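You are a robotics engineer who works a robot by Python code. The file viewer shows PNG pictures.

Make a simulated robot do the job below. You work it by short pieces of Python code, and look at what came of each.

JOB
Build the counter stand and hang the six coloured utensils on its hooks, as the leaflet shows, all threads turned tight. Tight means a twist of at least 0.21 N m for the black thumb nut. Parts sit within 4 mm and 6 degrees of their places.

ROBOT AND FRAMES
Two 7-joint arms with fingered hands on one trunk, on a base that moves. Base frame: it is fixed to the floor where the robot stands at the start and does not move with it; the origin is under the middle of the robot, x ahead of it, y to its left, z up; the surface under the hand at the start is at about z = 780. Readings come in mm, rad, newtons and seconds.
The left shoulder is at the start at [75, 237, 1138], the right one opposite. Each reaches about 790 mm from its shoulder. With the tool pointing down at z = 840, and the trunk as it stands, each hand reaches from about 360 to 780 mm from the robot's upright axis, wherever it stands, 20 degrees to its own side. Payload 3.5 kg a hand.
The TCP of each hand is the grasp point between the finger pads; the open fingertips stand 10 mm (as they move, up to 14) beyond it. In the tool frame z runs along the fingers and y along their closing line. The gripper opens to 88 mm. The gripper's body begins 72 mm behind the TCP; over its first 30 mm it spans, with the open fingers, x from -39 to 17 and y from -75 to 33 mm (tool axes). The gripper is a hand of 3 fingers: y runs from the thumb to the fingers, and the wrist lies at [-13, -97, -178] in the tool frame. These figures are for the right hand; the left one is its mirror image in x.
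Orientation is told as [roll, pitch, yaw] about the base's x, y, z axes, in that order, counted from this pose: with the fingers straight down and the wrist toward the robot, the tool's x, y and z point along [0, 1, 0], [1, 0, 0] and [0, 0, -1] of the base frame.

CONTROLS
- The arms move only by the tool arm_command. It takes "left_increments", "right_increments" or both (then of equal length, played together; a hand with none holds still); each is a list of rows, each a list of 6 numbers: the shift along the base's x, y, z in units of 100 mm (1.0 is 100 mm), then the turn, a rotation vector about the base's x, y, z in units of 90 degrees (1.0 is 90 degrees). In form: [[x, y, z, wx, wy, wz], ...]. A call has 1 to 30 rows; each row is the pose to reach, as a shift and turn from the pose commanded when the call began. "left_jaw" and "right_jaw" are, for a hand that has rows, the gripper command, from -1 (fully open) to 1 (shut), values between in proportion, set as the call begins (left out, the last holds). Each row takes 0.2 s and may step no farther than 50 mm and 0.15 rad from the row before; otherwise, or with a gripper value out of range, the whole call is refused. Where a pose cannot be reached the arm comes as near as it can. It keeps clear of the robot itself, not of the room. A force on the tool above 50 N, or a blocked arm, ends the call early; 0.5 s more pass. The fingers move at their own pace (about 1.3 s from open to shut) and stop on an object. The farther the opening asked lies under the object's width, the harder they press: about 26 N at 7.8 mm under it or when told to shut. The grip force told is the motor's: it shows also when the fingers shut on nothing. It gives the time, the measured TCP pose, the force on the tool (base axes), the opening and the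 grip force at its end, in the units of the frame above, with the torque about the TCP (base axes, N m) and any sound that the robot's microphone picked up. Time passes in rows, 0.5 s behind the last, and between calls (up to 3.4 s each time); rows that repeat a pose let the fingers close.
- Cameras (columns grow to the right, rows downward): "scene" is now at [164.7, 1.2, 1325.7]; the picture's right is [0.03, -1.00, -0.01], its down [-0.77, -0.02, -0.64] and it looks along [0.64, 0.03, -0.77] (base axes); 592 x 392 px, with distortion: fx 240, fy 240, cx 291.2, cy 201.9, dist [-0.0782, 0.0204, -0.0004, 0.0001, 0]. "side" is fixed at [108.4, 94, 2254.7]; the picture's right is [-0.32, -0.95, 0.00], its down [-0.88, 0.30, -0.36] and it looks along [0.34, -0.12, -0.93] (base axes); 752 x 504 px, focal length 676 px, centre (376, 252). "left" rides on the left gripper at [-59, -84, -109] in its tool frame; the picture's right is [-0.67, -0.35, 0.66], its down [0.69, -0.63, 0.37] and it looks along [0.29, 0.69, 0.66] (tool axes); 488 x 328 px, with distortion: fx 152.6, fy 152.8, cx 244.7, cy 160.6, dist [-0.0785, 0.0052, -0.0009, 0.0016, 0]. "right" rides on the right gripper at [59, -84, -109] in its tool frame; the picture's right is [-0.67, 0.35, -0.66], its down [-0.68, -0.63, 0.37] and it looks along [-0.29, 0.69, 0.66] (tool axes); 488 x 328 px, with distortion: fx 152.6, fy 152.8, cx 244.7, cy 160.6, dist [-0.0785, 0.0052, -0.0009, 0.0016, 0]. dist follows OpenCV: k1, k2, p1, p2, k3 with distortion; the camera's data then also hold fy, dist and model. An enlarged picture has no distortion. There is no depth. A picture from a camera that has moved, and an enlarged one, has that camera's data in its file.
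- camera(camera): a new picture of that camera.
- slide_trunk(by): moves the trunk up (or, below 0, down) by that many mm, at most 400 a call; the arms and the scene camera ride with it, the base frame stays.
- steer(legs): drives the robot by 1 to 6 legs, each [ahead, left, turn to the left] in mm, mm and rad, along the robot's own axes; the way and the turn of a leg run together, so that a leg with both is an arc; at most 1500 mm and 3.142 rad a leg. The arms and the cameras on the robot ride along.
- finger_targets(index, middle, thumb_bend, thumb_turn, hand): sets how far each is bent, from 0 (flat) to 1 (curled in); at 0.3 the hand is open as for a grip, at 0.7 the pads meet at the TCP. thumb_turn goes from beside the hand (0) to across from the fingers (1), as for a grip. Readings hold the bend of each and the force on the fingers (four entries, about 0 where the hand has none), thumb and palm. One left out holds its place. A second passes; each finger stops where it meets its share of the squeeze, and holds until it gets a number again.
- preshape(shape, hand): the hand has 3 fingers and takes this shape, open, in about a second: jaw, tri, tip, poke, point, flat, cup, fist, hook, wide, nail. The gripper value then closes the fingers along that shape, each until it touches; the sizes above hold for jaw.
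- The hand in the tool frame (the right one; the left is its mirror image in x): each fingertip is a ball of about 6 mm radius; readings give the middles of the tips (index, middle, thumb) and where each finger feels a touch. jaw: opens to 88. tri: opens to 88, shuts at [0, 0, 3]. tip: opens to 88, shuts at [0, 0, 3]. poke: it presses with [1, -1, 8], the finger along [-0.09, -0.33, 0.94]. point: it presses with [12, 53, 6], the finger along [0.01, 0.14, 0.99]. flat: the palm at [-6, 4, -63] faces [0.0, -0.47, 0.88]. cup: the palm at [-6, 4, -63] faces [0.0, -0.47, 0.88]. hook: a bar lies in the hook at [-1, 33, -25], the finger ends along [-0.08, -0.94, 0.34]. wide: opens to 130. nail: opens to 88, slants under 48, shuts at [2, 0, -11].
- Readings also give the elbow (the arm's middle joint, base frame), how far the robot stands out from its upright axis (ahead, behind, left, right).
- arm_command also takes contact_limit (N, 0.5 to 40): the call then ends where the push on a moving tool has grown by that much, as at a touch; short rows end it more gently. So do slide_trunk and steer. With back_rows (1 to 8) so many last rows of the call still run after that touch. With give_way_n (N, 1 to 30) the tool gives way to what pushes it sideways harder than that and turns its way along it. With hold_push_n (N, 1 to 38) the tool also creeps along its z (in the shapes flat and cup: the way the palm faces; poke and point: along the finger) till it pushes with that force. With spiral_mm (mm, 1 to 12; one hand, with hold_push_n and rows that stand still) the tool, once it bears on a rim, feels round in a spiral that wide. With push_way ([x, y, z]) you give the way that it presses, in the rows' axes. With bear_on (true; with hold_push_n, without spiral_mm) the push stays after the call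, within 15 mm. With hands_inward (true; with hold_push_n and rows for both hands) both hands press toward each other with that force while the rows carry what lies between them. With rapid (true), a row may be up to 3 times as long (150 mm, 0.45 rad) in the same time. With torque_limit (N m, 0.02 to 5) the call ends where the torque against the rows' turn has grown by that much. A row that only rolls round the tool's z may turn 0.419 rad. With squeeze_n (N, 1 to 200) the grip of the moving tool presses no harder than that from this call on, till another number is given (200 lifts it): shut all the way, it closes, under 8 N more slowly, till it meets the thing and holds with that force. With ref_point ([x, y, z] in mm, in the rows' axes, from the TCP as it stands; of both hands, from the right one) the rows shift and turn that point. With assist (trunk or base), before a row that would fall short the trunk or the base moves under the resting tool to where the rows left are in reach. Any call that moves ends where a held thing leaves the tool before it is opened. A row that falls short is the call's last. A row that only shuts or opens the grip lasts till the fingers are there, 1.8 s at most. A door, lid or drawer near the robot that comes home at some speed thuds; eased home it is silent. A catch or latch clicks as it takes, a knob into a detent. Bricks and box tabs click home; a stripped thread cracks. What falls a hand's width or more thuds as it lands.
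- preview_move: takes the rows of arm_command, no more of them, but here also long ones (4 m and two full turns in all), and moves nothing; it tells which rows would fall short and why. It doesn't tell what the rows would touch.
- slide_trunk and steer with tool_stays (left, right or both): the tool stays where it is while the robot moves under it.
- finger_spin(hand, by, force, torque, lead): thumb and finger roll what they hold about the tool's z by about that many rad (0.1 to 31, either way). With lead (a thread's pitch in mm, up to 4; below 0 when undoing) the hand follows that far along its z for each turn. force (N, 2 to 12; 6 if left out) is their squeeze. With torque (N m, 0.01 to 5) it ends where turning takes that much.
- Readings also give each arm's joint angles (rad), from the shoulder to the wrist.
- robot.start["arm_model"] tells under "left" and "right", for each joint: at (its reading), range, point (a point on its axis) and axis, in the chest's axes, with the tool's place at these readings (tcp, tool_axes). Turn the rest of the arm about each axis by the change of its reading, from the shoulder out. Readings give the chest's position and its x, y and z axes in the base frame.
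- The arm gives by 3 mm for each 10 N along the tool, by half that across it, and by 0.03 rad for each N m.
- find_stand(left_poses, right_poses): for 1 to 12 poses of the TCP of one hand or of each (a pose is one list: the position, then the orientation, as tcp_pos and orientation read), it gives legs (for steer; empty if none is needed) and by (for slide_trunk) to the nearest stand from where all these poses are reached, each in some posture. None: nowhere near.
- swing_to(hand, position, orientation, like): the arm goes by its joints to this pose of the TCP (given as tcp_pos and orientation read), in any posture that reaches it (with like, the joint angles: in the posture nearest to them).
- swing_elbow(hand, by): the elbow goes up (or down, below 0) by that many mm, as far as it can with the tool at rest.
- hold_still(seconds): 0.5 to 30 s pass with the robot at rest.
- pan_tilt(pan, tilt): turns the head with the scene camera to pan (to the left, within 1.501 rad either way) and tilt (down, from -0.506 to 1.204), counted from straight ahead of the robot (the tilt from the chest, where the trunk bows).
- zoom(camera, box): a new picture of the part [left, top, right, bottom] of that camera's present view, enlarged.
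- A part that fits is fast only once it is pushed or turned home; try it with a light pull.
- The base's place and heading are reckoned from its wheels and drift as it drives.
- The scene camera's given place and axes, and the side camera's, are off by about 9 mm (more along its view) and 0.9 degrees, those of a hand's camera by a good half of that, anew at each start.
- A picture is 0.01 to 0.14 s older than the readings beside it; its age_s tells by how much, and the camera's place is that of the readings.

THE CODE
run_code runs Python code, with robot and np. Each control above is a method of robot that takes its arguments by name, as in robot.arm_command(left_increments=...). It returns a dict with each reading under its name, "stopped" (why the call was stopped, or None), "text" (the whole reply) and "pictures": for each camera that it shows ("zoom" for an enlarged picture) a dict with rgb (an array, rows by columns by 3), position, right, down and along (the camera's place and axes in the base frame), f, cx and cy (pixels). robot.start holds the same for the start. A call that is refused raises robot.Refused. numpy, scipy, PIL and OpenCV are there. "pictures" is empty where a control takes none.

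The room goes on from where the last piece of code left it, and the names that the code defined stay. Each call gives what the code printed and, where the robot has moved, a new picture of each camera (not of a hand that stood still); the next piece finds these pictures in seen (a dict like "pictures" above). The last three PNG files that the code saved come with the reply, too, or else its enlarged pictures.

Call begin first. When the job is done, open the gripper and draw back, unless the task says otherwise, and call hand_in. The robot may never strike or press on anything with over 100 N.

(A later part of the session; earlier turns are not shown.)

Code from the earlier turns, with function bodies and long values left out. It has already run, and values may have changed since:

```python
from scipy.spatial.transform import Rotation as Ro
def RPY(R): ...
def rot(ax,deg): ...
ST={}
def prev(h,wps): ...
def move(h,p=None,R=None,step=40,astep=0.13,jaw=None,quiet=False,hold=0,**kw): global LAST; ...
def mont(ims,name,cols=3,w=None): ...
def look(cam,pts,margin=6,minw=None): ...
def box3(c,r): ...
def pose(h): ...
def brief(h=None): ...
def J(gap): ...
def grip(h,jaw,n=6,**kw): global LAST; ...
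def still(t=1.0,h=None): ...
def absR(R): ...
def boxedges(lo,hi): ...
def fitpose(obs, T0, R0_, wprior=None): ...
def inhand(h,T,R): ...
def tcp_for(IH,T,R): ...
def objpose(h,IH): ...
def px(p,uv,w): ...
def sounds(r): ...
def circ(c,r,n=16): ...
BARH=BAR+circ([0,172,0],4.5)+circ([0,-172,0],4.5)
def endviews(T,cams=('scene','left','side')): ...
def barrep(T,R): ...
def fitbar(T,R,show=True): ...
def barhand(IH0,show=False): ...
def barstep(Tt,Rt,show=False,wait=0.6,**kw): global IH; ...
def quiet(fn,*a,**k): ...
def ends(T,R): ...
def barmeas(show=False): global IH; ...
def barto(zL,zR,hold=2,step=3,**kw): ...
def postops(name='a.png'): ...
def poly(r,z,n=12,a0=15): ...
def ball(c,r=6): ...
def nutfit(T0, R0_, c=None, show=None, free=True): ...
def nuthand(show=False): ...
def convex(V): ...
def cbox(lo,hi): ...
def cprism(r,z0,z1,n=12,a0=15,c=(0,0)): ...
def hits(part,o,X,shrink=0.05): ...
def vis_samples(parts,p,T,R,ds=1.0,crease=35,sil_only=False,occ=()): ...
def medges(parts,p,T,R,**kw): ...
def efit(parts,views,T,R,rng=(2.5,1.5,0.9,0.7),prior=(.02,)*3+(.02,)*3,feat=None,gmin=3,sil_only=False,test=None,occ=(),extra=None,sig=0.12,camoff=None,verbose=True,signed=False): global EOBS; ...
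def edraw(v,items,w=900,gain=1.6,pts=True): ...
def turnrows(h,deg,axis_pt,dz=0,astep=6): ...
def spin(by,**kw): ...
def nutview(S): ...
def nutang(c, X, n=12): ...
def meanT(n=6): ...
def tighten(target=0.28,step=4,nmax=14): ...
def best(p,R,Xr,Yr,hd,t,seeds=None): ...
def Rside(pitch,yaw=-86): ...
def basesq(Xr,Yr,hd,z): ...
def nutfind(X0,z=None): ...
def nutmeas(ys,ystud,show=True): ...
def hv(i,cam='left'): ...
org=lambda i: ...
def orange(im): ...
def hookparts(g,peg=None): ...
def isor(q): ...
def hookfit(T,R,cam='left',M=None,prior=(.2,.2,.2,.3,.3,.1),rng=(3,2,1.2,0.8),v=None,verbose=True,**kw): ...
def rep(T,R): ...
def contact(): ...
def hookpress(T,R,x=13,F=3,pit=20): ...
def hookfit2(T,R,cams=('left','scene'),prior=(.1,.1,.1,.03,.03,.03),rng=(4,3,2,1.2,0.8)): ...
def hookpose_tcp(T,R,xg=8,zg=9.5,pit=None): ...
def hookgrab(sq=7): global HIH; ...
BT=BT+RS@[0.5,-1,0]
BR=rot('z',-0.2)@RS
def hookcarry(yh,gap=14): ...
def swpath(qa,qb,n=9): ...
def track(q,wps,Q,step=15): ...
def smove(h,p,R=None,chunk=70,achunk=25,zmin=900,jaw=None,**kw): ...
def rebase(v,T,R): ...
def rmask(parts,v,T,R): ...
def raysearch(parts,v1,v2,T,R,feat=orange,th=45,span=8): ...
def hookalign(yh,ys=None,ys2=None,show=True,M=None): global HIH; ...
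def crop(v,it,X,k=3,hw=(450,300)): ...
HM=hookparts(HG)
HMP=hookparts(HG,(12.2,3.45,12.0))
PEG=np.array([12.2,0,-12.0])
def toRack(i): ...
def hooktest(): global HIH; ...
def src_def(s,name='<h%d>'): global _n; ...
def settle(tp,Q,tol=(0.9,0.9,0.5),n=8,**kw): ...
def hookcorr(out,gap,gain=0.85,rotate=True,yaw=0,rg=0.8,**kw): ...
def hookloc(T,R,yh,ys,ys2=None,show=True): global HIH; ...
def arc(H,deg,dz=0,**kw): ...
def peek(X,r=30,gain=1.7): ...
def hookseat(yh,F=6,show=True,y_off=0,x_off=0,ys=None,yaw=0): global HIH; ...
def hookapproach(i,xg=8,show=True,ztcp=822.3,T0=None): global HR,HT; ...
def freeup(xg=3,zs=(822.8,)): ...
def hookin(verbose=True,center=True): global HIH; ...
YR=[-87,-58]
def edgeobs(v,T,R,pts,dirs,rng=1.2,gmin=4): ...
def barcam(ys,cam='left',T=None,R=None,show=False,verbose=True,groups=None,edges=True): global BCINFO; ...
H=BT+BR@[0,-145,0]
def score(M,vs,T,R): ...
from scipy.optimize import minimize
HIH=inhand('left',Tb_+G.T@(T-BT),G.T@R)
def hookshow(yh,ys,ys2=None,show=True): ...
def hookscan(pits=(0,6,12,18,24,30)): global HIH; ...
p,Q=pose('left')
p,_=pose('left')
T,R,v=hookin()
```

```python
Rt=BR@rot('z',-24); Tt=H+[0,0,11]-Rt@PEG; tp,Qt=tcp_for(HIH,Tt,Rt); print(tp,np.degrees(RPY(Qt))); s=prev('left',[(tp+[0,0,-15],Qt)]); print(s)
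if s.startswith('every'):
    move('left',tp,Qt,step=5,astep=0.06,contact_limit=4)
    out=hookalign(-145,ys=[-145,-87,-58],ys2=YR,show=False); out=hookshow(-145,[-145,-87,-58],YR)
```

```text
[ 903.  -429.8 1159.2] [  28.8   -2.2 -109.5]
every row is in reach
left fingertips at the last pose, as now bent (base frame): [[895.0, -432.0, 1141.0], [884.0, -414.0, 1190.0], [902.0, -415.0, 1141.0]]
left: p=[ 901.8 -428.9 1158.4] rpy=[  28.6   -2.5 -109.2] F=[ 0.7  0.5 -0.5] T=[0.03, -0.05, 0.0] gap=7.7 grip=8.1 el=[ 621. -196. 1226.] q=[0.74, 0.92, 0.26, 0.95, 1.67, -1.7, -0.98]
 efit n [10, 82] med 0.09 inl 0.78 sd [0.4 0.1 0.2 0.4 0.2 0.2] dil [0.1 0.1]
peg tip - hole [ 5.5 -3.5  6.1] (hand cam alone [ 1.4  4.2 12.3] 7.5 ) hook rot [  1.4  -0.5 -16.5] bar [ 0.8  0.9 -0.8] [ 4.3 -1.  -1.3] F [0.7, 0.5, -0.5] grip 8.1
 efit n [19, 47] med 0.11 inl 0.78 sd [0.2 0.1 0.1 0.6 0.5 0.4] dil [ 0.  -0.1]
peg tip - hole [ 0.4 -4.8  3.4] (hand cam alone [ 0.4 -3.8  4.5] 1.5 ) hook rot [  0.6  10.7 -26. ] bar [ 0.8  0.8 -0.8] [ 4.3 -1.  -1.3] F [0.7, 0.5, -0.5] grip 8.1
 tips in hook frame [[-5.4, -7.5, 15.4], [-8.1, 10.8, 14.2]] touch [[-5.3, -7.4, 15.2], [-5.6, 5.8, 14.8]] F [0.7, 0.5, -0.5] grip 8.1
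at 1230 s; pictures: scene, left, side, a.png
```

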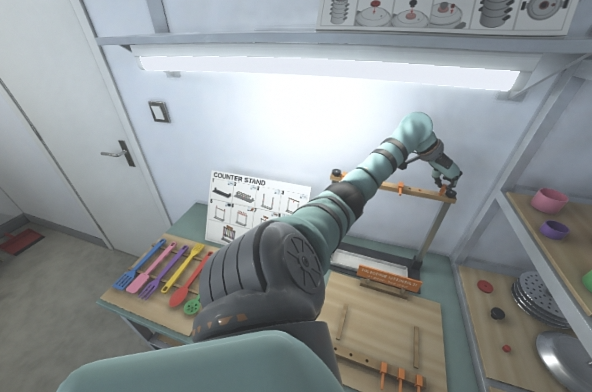

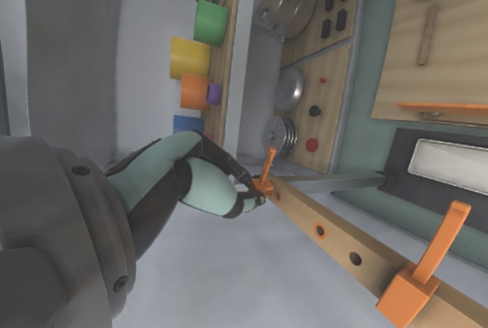

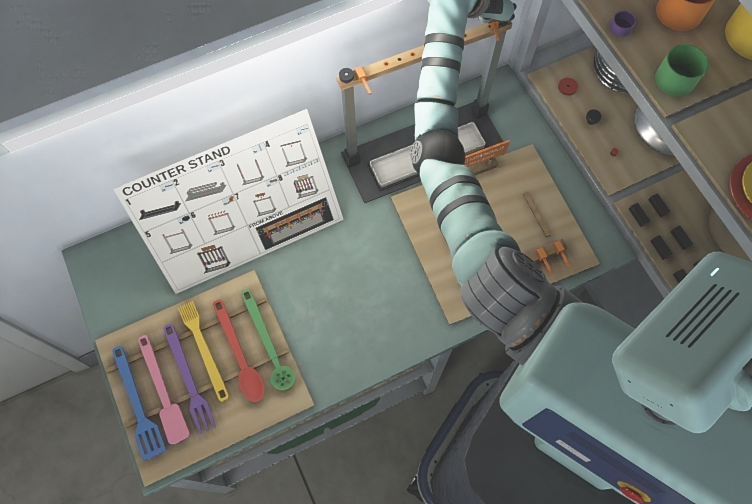

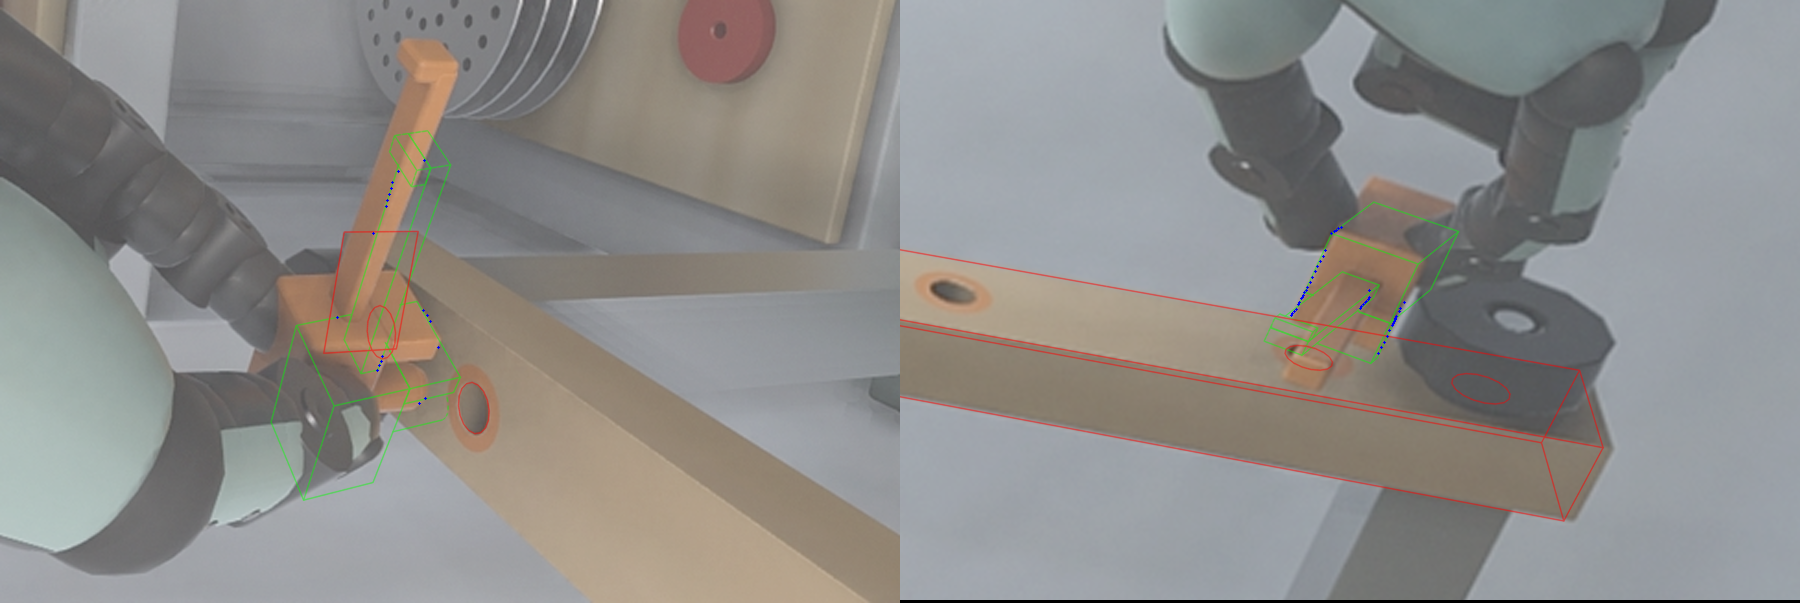

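```python
def hookglobal(yh,ys,ys2,T0,R0_,M=None,show=True,starts=((0,0,0),(4,0,0),(-4,0,4),(0,0,6))):
    global HIH
    M=M or HMP
    Tb_,Rb,V=barcam(ys,verbose=False); Ts,Rs,V2=barcam(ys2,cam='scene',verbose=False); H=BT+BR@[0,yh,0]
    v1,G=rebase(look('left',[T0+R0_@[x,y,z] for x in(-58,30) for y in(-14,14) for z in(-24,22)],4),Tb_,Rb); v2,_=rebase(look('scene',box3(T0,30)),Ts,Rs)
    b=None
    for s0 in starts:
        f=lambda x:-score(M,[v1,v2],T0+R0_@x[:3],R0_@Ro.from_rotvec(np.radians(2*x[3:])).as_matrix())
        x0=np.r_[s0,0,0,0.]; s=minimize(f,x0,method='Nelder-Mead',options=dict(initial_simplex=np.vstack([x0,x0+np.eye(6)*3]),maxfev=300))
        if b is None or s.fun<b.fun: b=s
    x=b.x; T=T0+R0_@x[:3]; R=R0_@Ro.from_rotvec(np.radians(2*x[3:])).as_matrix()
    T,R=efit(M,[v1,v2],T,R,feat=orange,signed=True,sil_only=True,gmin=2,prior=(.1,.1,.1,.03,.03,.03),rng=(2.5,1.5,1,0.8),test=isor,dil=0.4)
    d=BR.T@(T+R@PEG-H); ang=np.degrees(Ro.from_matrix(BR.T@R).as_rotvec()); print('peg tip',d,'ypr',Ro.from_matrix(BR.T@R).as_euler('ZYX',degrees=True))
    HIH=inhand('left',Tb_+G.T@(T-BT),G.T@R); rep(*objpose('left',HIH)); print(ST['left_finger forces'],ST['left_fingertips'])
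    it=[(HMP,T,R,(0,255,0)),(BARH+circ([0,yh,0],3.75),BT,BR,(255,0,0))]
    if show: mont([edraw(v1,it),edraw(v2,it,w=1776)[290:890,440:1340]],'a.png',2)
    return d,ang,T,R
out=hookglobal(-145,[-145,-87,-58],YR,Tt,Rt)
```

```text
efit n [111, 117] med 0.09 inl 0.79 sd [0.1 0.  0.1 0.3 0.1 0.1] dil [-0.1 -0.1]
peg tip [-4.4 -1.4 11.4] ypr [-20.    1.5   1.1]
 tips in hook frame [[4.3, -6.3, 10.3], [3.4, 12.1, 8.7]] touch [[4.4, -6.2, 10.1], [5.4, 6.9, 9.1]] F [0.7, 0.5, -0.5] grip 8.1
[6.0, 0.1, 0.1, 0.0, 6.1, 0.0] [[0.1, 9.2, 2.6], [7.7, -2.3, -48.8], [-1.9, -9.2, 2.2]]
at 1230 s; pictures: a.png
```

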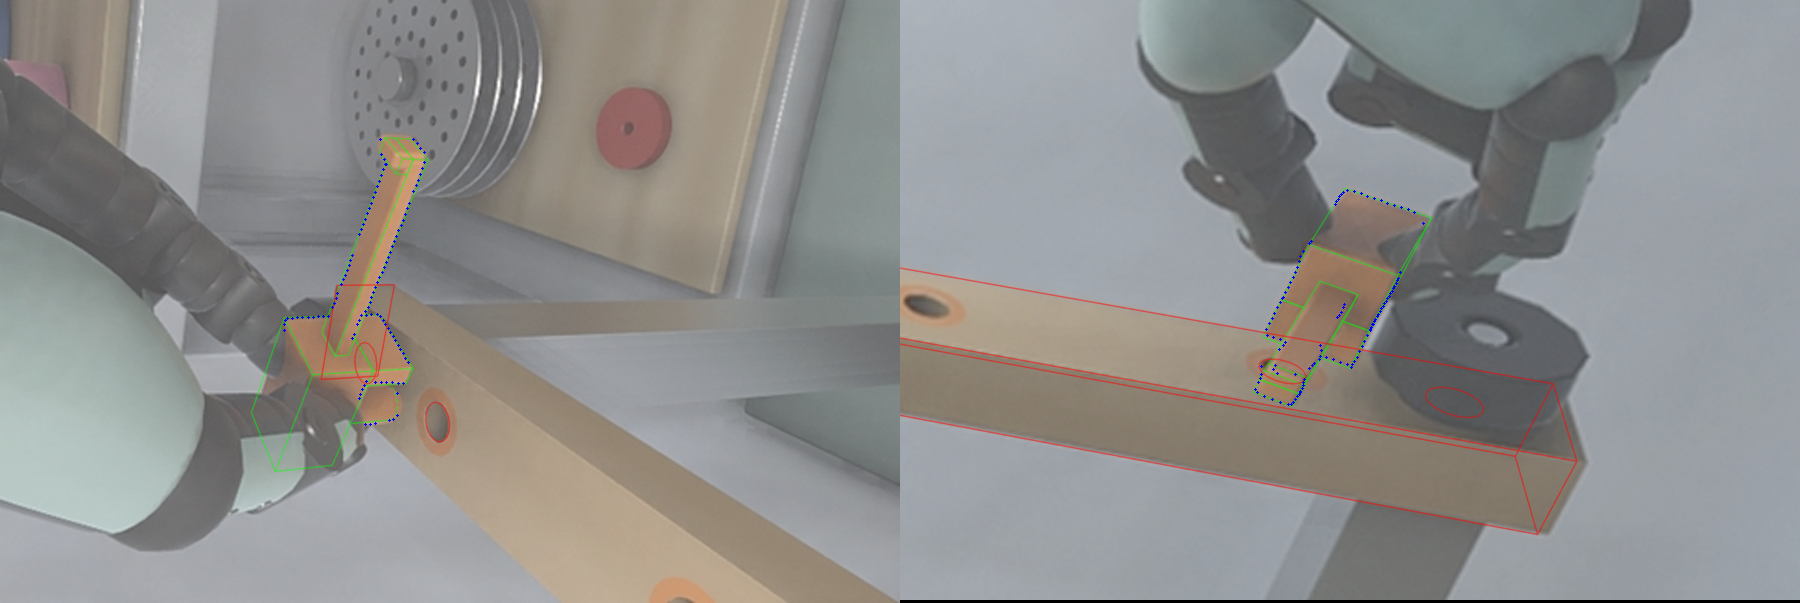

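```python
p,Q=pose('left'); piv=p+Q@(HIH[0]+HIH[1]@PEG); D=rot('z',-11); s=prev('left',[(piv+D@(p-piv)+[4,1,-16],D@Q)]); print(s)
YAWR=-31 if s.startswith('every') else -24
hookcorr(out,7,gain=1,yaw=YAWR,rg=1); brief('left')
out=hookglobal(-145,[-145,-87,-58],YR,*objpose('left',HIH),starts=((0,0,0),))
```

```text
every row is in reach
left fingertips at the last pose, as now bent (base frame): [[900.0, -430.0, 1140.0], [891.0, -409.0, 1189.0], [908.0, -413.0, 1140.0]]
left: p=[ 906.5 -426.2 1154. ] rpy=[  30.4   -3.4 -120.6] F=[-0.6 -0.5  0.2] T=[0.01, -0.03, 0.0] gap=9.8 grip=7.7 el=[ 626. -207. 1249.] q=[0.85, 0.93, 0.28, 0.72, 1.78, -1.81, -1.25]
 efit n [95, 99] med 0.16 inl 0.80 sd [0.1 0.1 0.1 0.4 0.2 0.1] dil [-0.1 -0.3]
peg tip [-1.   0.4  5.9] ypr [-34.3   0.2  -0.2]
 tips in hook frame [[2.4, -5.7, 11.4], [3.1, 13.8, 11.6]] touch [[2.8, -4.6, 11.1], [2.7, 8.4, 11.5]] F [-0.6, -0.5, 0.2] grip 7.7
[6.5, 0.1, 0.1, 0.0, 6.6, 0.0] [[-1.0, 9.4, 2.8], [7.7, -2.3, -48.8], [0.2, -10.1, 2.0]]
at 1232 s; pictures: scene, left, side, a.png
```

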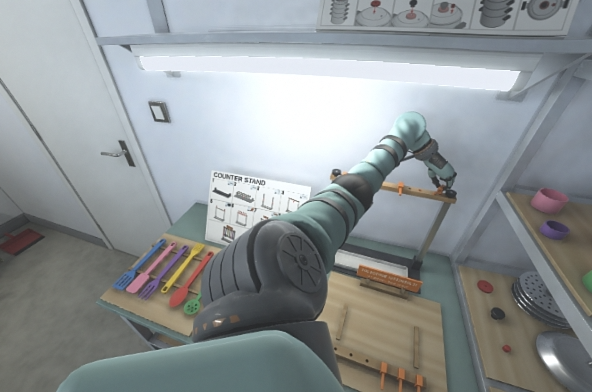

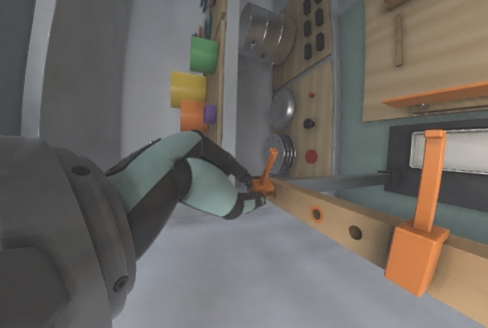

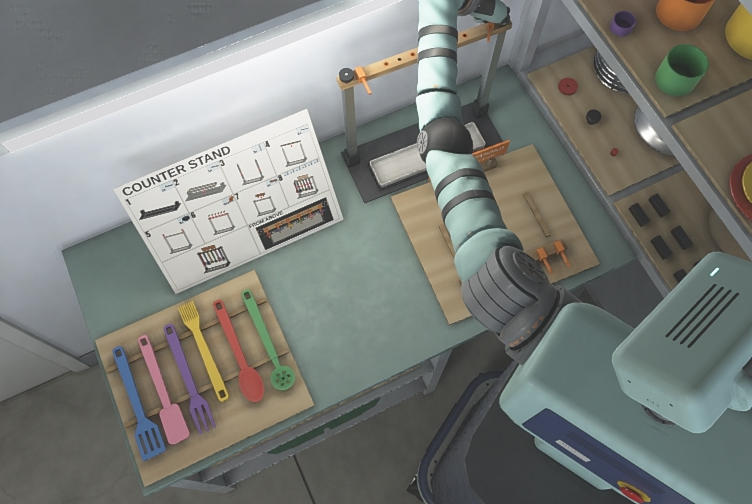

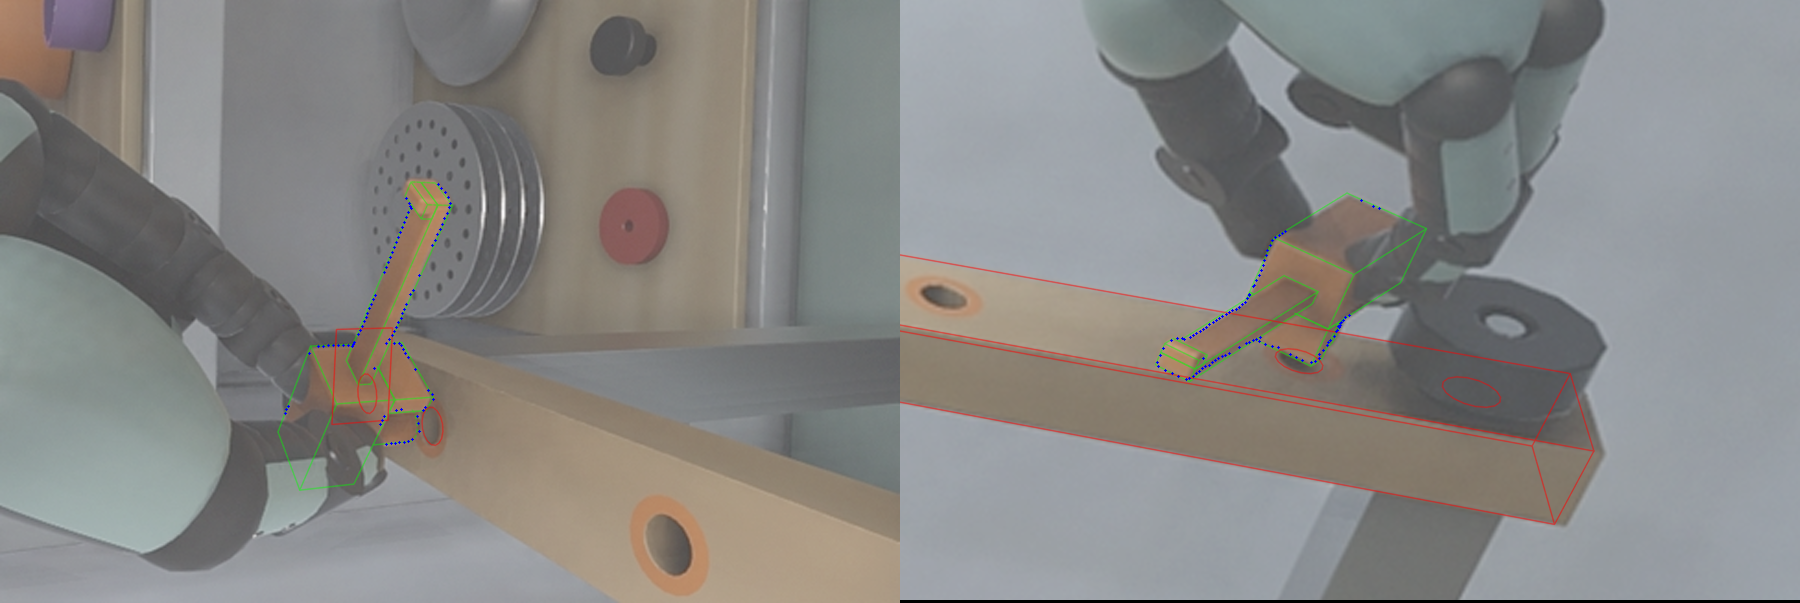

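```python
p,Q=pose('left'); print('cam in bar frame',BR.T@(p+Q@[-59,-84,-109]-BT))
hookcorr(out,2.5,rotate=False,gain=0.9)
out=hookglobal(-145,YR,YR,*objpose('left',HIH),starts=((0,0,0),))
if np.hypot(*out[0][:2])<1.2 and out[0][2]>0.5:
    r=hookcorr(out,-3.5,gain=0.6,rotate=False,step=1.2,contact_limit=2.5); brief('left'); still(0.5,'left')
    out=hookglobal(-145,YR,YR,*objpose('left',HIH),M=HM,starts=((0,0,0),))
```

```text
cam in bar frame [-43.5  -5.2  91. ]
 efit n [96, 83] med 0.14 inl 0.76 sd [0.1 0.1 0.1 0.4 0.3 0.1] dil [-0.1 -0.2]
peg tip [-0.2  0.   2.8] ypr [-34.4   0.3   0.4]
 tips in hook frame [[5.2, -9.3, 9.5], [5.9, 10.2, 9.6]] touch [[5.6, -8.7, 9.5], [4.8, 5.0, 9.5]] F [-0.5, 0.2, -0.2] grip 7.5
[6.6, 0.0, 0.0, 0.1, 6.6, 0.0] [[-1.0, 9.4, 2.8], [7.7, -2.3, -48.8], [0.2, -10.1, 2.0]]
left: p=[ 909.8 -428.3 1143.4] rpy=[  30.3   -3.3 -120.5] F=[-0.9  0.1 -0.3] T=[0.01, -0.01, 0.02] gap=9.8 grip=7.7 el=[ 622. -211. 1248.] q=[0.85, 0.93, 0.28, 0.68, 1.76, -1.79, -1.29]
left meanF [-0.06, -0.23, 0.03] F [0.7, 1.5, 0.2] T [0.03, 0.02, -0.02] ff [6.5, 0.0, 0.0, 0.0, 6.5, 0.0] touch [[-1.7, 8.8, 3.8], None, [-1.2, -5.9, 2.0]]
 efit n [96, 80] med 0.14 inl 0.88 sd [0.1 0.1 0.1 0.5 0.3 0.2] dil [-0.2 -0.3]
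peg tip [-0.4 -0.1 -3.5] ypr [-33.7   1.3  -0.9]
 tips in hook frame [[5.9, -8.0, 10.3], [6.8, 10.5, 10.4]] touch [[5.8, -7.5, 9.0], [5.6, 7.3, 10.2]] F [0.7, 1.5, 0.2] grip 7.7
[6.5, 0.0, 0.0, 0.0, 6.5, 0.0] [[-1.0, 9.4, 2.8], [7.7, -2.3, -48.8], [0.0, -9.1, 2.4]]
at 1234 s; pictures: scene, left, side, a.png
```

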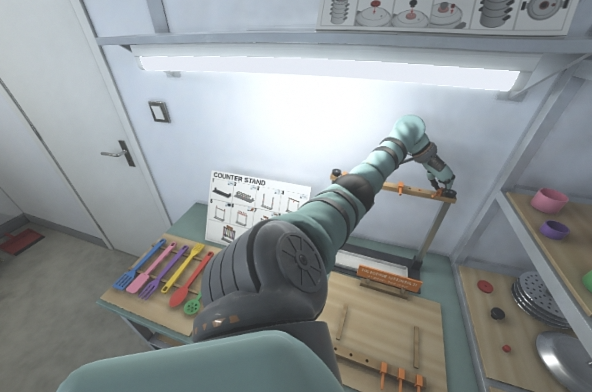

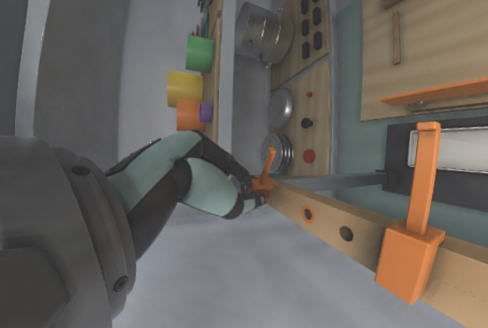

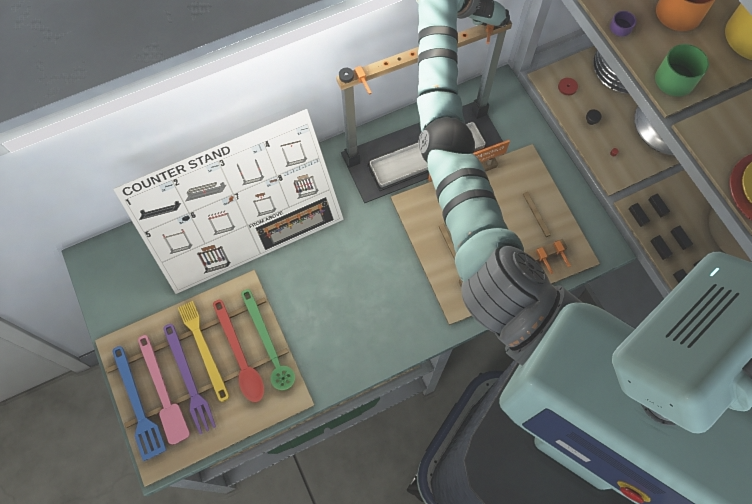

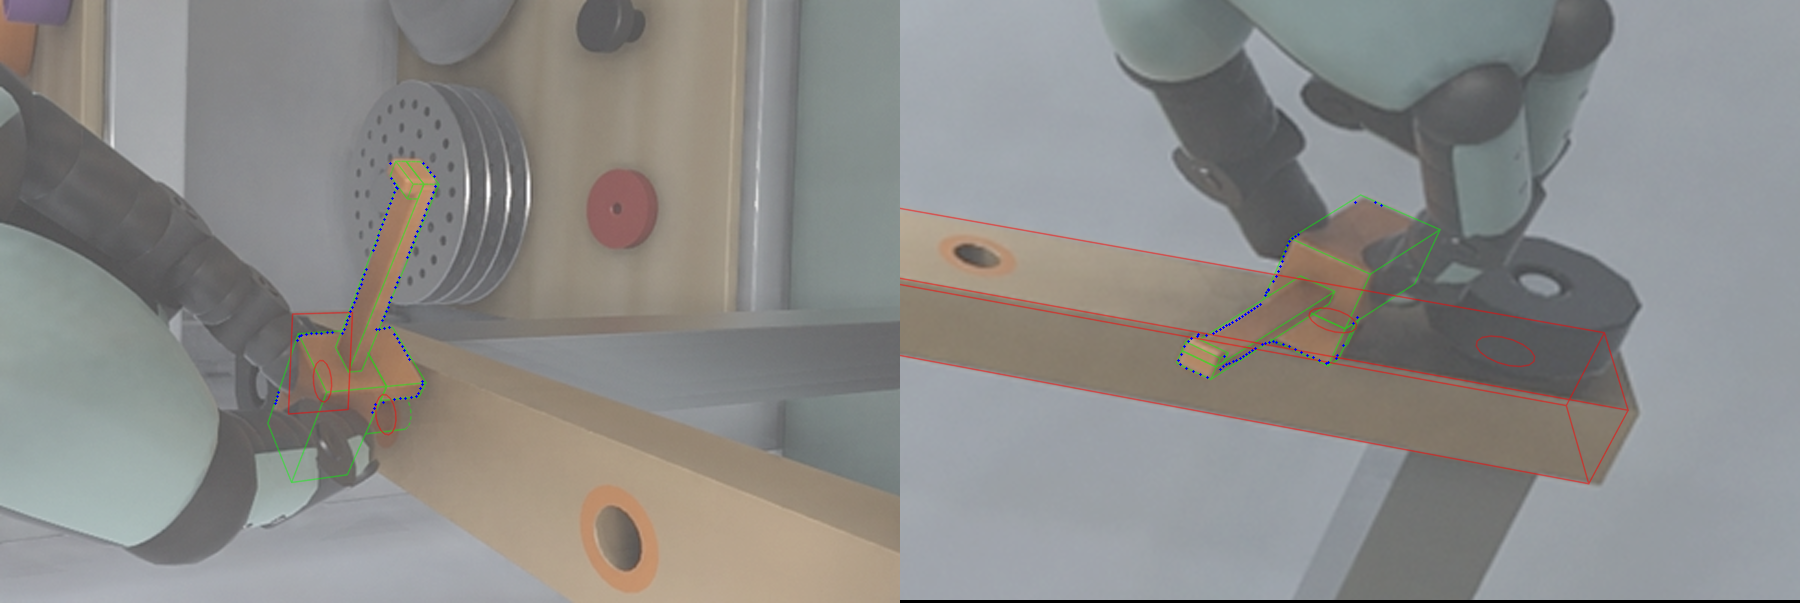

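```python
r=hookcorr(out,-5.5,gain=0,rotate=False,step=0.8,contact_limit=2.5); still(0.5,'left')
out=hookglobal(-145,YR,YR,*objpose('left',HIH),M=HM,starts=((0,0,0),))
if out[0][2]<-4:
    grip('left',J(23),n=6); still(0.5,'left')
    out=hookglobal(-145,YR,YR,*objpose('left',HIH),M=HM,starts=((0,0,0),(3,0,0)))
```

```text
left meanF [-0.17, 0.02, 0.24] F [-0.6, 0.5, 1.1] T [-0.01, 0.0, 0.0] ff [6.6, 0.0, 0.1, 0.0, 6.6, 0.0] touch [[-1.4, 8.7, 2.8], None, [-0.5, -5.1, 1.8]]
 efit n [90, 83] med 0.14 inl 0.89 sd [0.1 0.1 0.1 0.5 0.3 0.1] dil [-0.2 -0.3]
peg tip [-0.4 -0.5 -4.6] ypr [-33.7   2.2  -0.3]
 tips in hook frame [[2.2, -7.8, 10.5], [3.2, 10.7, 10.4]] touch [[1.9, -7.1, 10.2], [2.4, 6.7, 10.8]] F [-0.6, 0.5, 1.1] grip 7.4
[6.6, 0.0, 0.1, 0.0, 6.6, 0.0] [[-1.0, 9.4, 2.8], [7.7, -2.3, -48.8], [0.0, -9.1, 2.4]]
left: p=[ 908.1 -426.4 1142.8] rpy=[  30.3   -3.3 -120.5] F=[ 0.9  0.7 -0.1] T=[0.0, 0.0, -0.03] gap=23.9 grip=0.0 el=[ 624. -213. 1243.] q=[0.85, 0.93, 0.28, 0.68, 1.76, -1.79, -1.29]
   tips [[-0.1, 16.8, 2.9], [6.7, -3.2, -40.0], [-0.1, -18.0, 2.0]] ff [0.0, 0.0, 0.0, 0.1, 0.0, 0.0] []
left meanF [-0.02, -0.44, -0.21] F [-0.4, 0.2, -0.7] T [-0.02, 0.02, -0.01] ff [0.0, 0.0, 0.0, 0.0, 0.0, 0.0] touch None
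 efit n [129, 81] med 0.15 inl 0.87 sd [0.1 0.1 0.1 0.4 0.3 0.2] dil [-0.1 -0.3]
peg tip [-1.2 -0.2 -6. ] ypr [-35.1   8.8   0. ]
 tips in hook frame [[1.6, -14.9, 11.5], [1.1, 19.9, 10.2]] touch [[0.6, -6.8, 10.3], [0.6, 7.0, 10.8]] F [-0.4, 0.2, -0.7] grip 0.2
[0.0, 0.0, 0.0, 0.0, 0.0, 0.0] [[-0.1, 16.8, 2.9], [6.7, -3.2, -40.0], [-0.1, -18.0, 2.0]]
at 1238 s; pictures: scene, left, side, a.png
```

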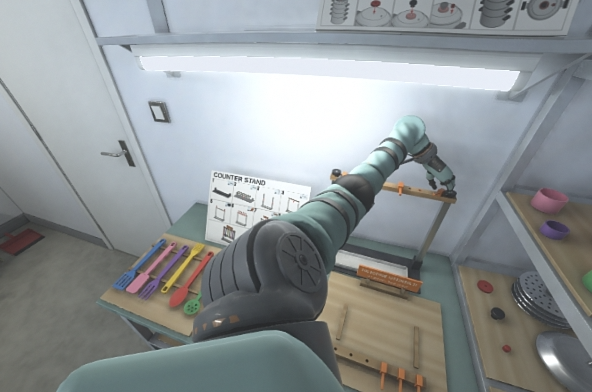

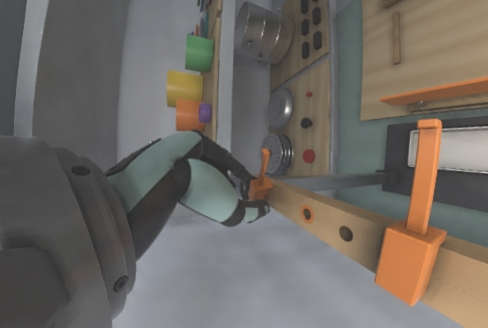

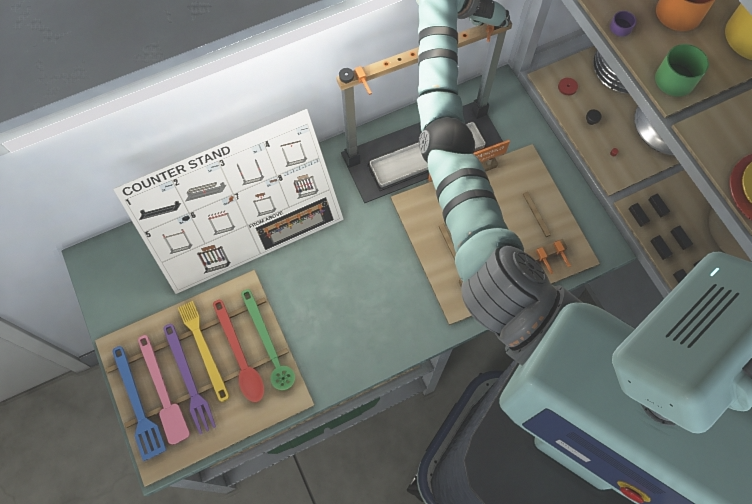

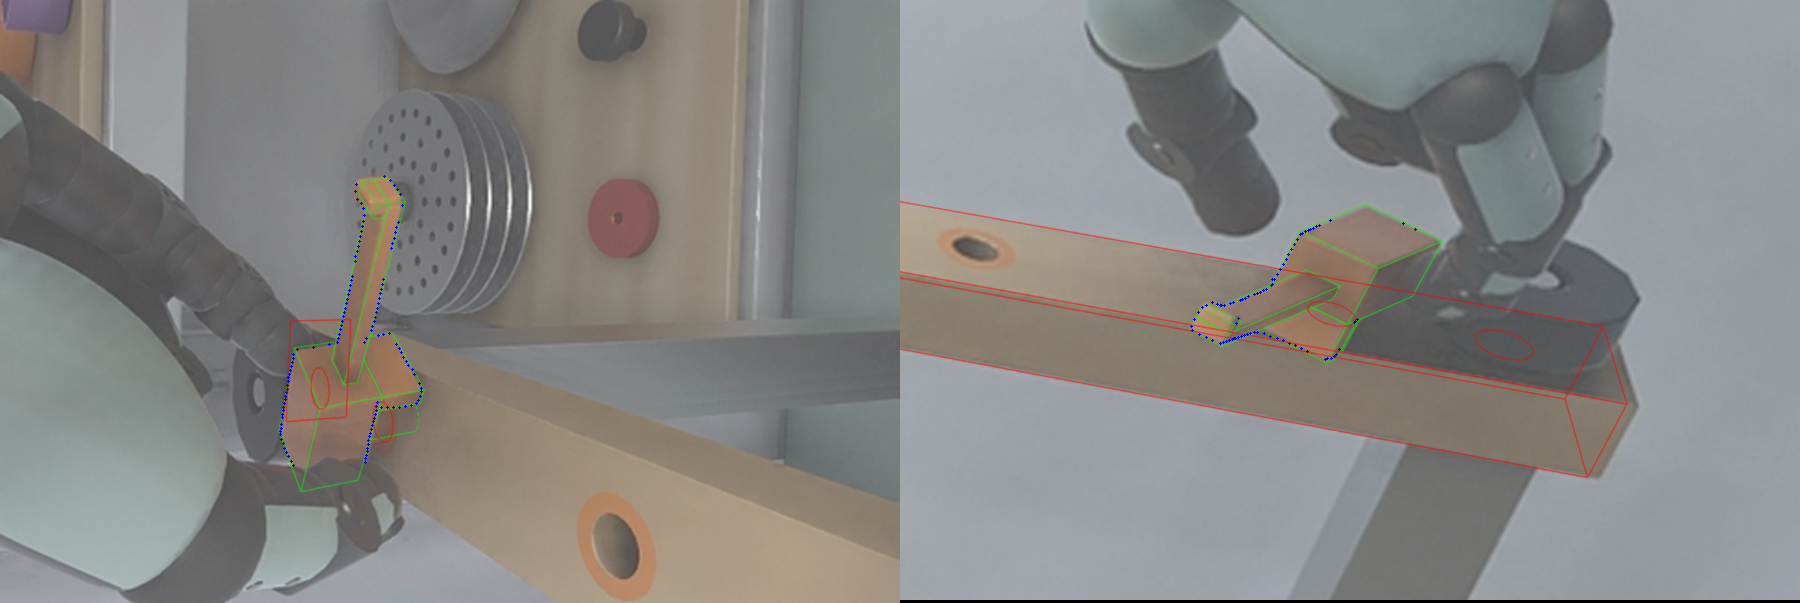

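```python
Th,Rh=objpose('left',HIH)
p,Q=pose('left'); Rz=BR@rot('z',-35)
move('left',p+Rz@[-19,-2,-1.5],Q,step=3,contact_limit=2.8)
out=hookglobal(-145,YR,YR,Th,Rh,M=HM,starts=((0,0,0),))
```

```text
left: p=[ 891.  -418.9 1141. ] rpy=[  30.3   -3.3 -120.5] F=[-0.6 -0.2  0.5] T=[0.0, -0.03, -0.04] gap=23.9 grip=0.0 el=[ 614. -193. 1218.] q=[0.72, 0.92, 0.31, 0.89, 1.81, -1.81, -1.18]
 efit n [93, 73] med 0.11 inl 0.82 sd [0.1 0.1 0.1 0.4 0.3 0.2] dil [-0.2 -0.4]
peg tip [-1.3 -0.3 -6.1] ypr [-35.    9.2  -1. ]
 tips in hook frame [[-15.9, -15.7, 6.5], [-16.5, 19.1, 5.9]] touch [[-17.0, -7.7, 5.5], [-16.9, 6.2, 6.3]] F [-0.6, -0.2, 0.5] grip 0.0
[0.0, 0.0, 0.0, 0.0, 0.0, 0.1] [[-0.1, 16.8, 2.9], [6.7, -3.2, -40.0], [-0.1, -18.0, 2.0]]
at 1240 s; pictures: scene, left, side, a.png
```

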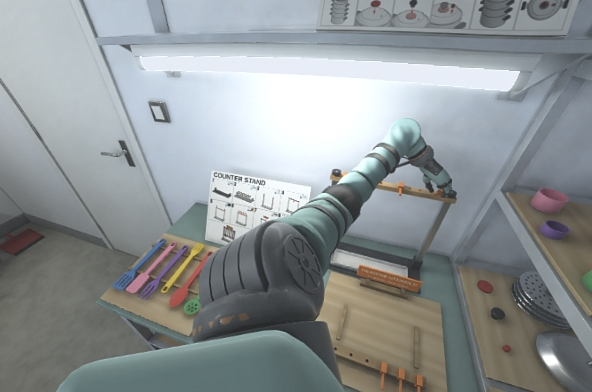

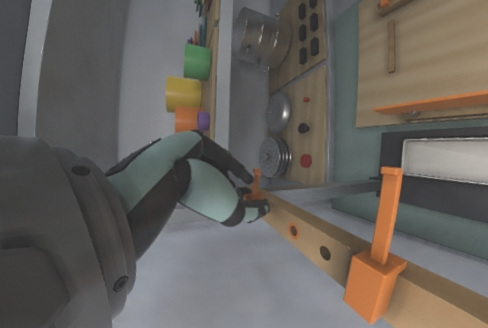

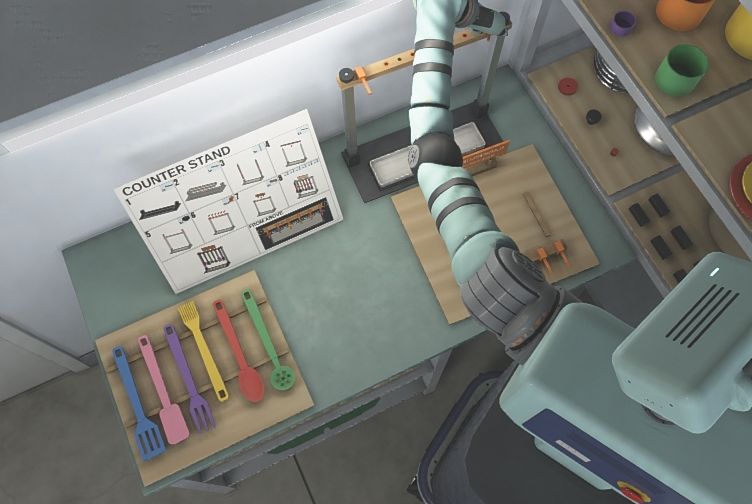

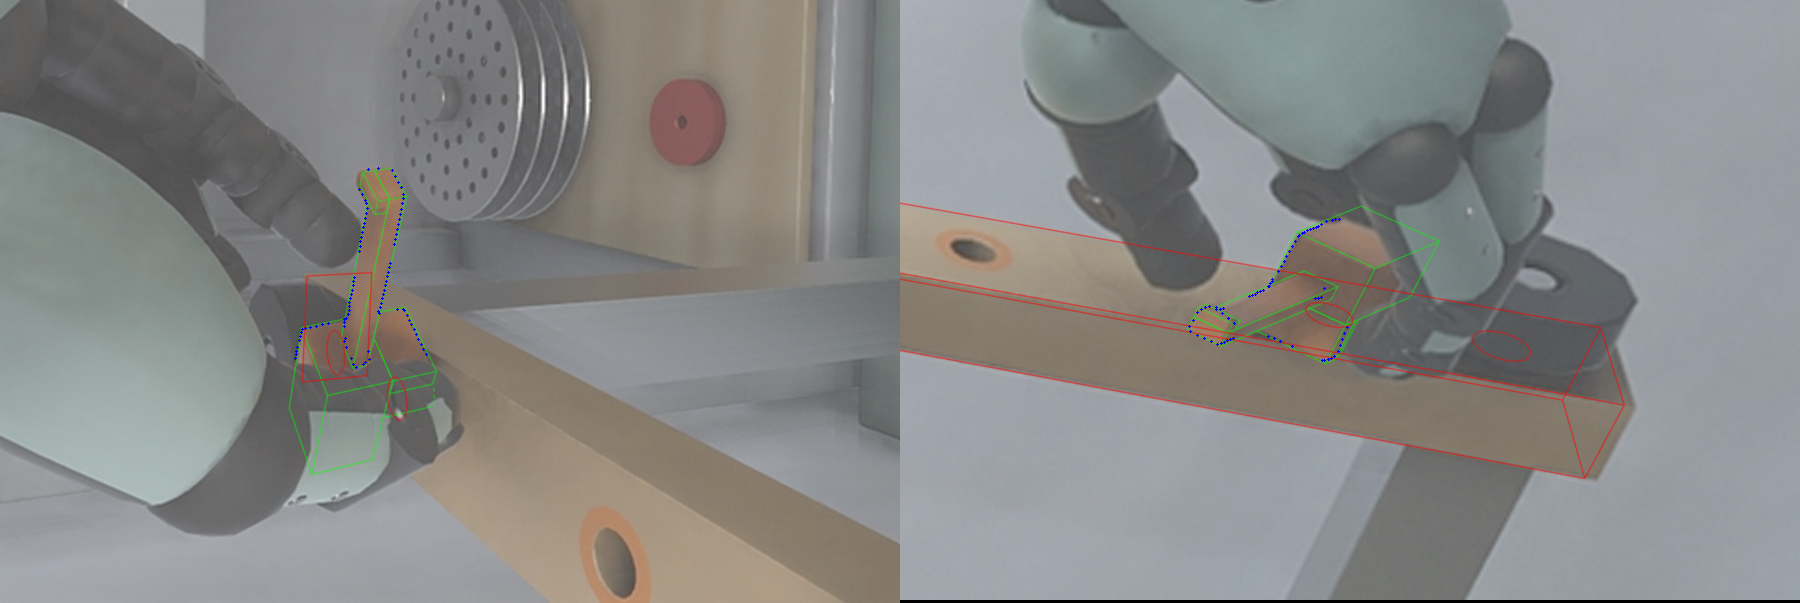

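```python
Th,Rh=objpose('left',HIH)
grip('left',J(13),n=4)
H=BT+BR@[0,-145,0]
arc(H,30)
D=rot('z',19); out=hookglobal(-145,YR,YR,H+D@(Th-H),D@Rh,M=HM,starts=((0,0,0),))
```

```text
left: p=[ 890.9 -419.1 1141.3] rpy=[  30.3   -3.3 -120.5] F=[ 0.3  0.  -0.5] T=[-0.03, -0.02, 0.0] gap=13.9 grip=0.0 el=[ 614. -193. 1218.] q=[0.72, 0.92, 0.31, 0.89, 1.82, -1.81, -1.18]
   tips [[0.0, 12.8, 4.2], [6.4, -3.9, -39.9], [-0.2, -11.5, 1.8]] ff [0.1, 0.0, 0.0, 0.1, 0.0, 0.1] []
left: p=[ 886.  -431.  1140.3] rpy=[ 29.9  -3.5 -90.3] F=[-1.   0.  -0.6] T=[0.0, 0.01, 0.0] gap=11.4 grip=0.0 el=[ 597. -170. 1178.] q=[0.54, 0.86, 0.25, 1.32, 1.36, -1.48, -0.58]
 efit n [47, 109] med 0.04 inl 0.89 sd [0.1 0.1 0.1 0.3 0.1 0.1] dil [-0.1  0. ]
peg tip [-1.5 -0.1 -5.9] ypr [-18.3   9.    5. ]
 tips in hook frame [[-11.4, -16.5, 7.0], [-18.4, 8.3, 3.6]] touch [[-14.3, -13.0, 6.6], [-17.4, 0.5, 5.5]] F [-1.0, 0.0, -0.6] grip 0.0
[0.0, 0.1, 0.0, 0.0, 0.1, 0.0] [[0.0, 12.8, 4.2], [7.3, -3.5, -39.4], [-0.1, -13.1, 2.7]]
at 1245 s; pictures: scene, left, side, a.png
```

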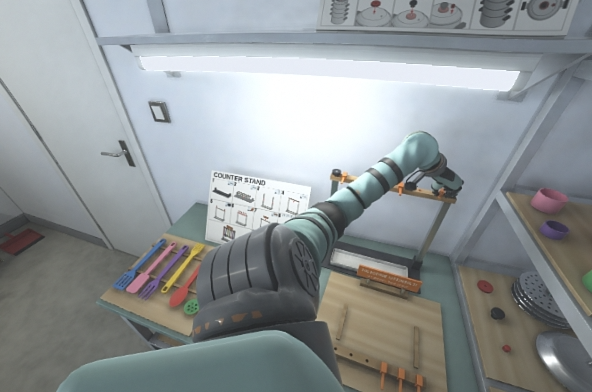

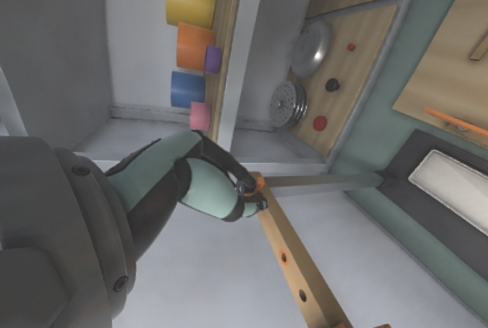

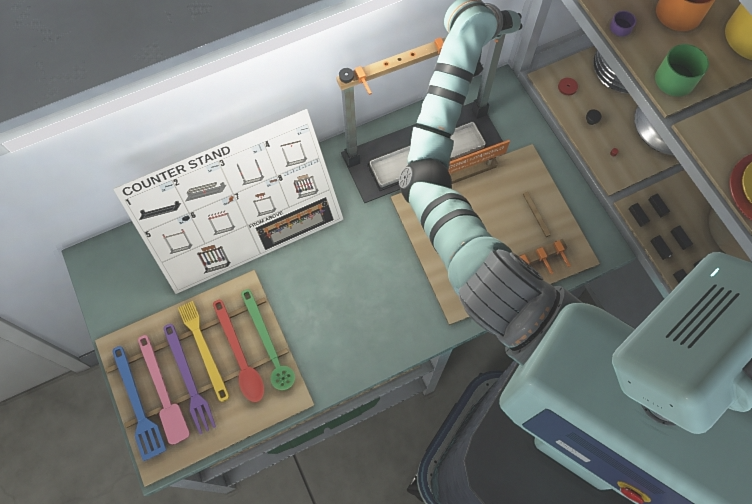

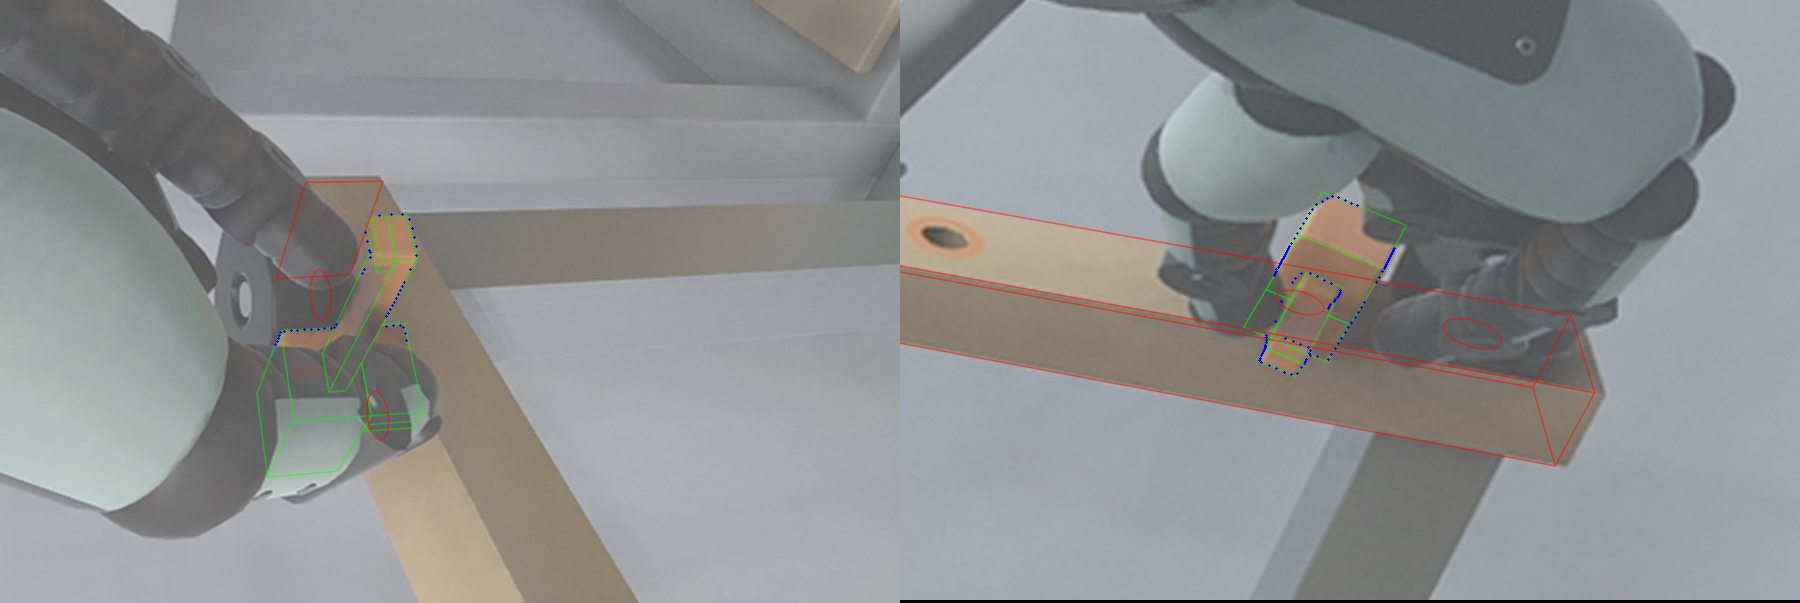

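```python
p,Q=pose('left'); r=move('left',p+BR@[-1.5,-9,0.7],Q,step=1.5,contact_limit=3); sounds(r)
a,b=peek(H+[-12,0,5])
```

```text
left: p=[ 886.  -440.5 1141. ] rpy=[ 29.9  -3.5 -90.4] F=[ 0.3  0.6 -0.5] T=[-0.02, 0.01, 0.01] gap=11.4 grip=0.1 el=[ 597. -177. 1179.] q=[0.56, 0.86, 0.23, 1.3, 1.34, -1.48, -0.58]
at 1246 s; pictures: scene, left, side, a.png
```

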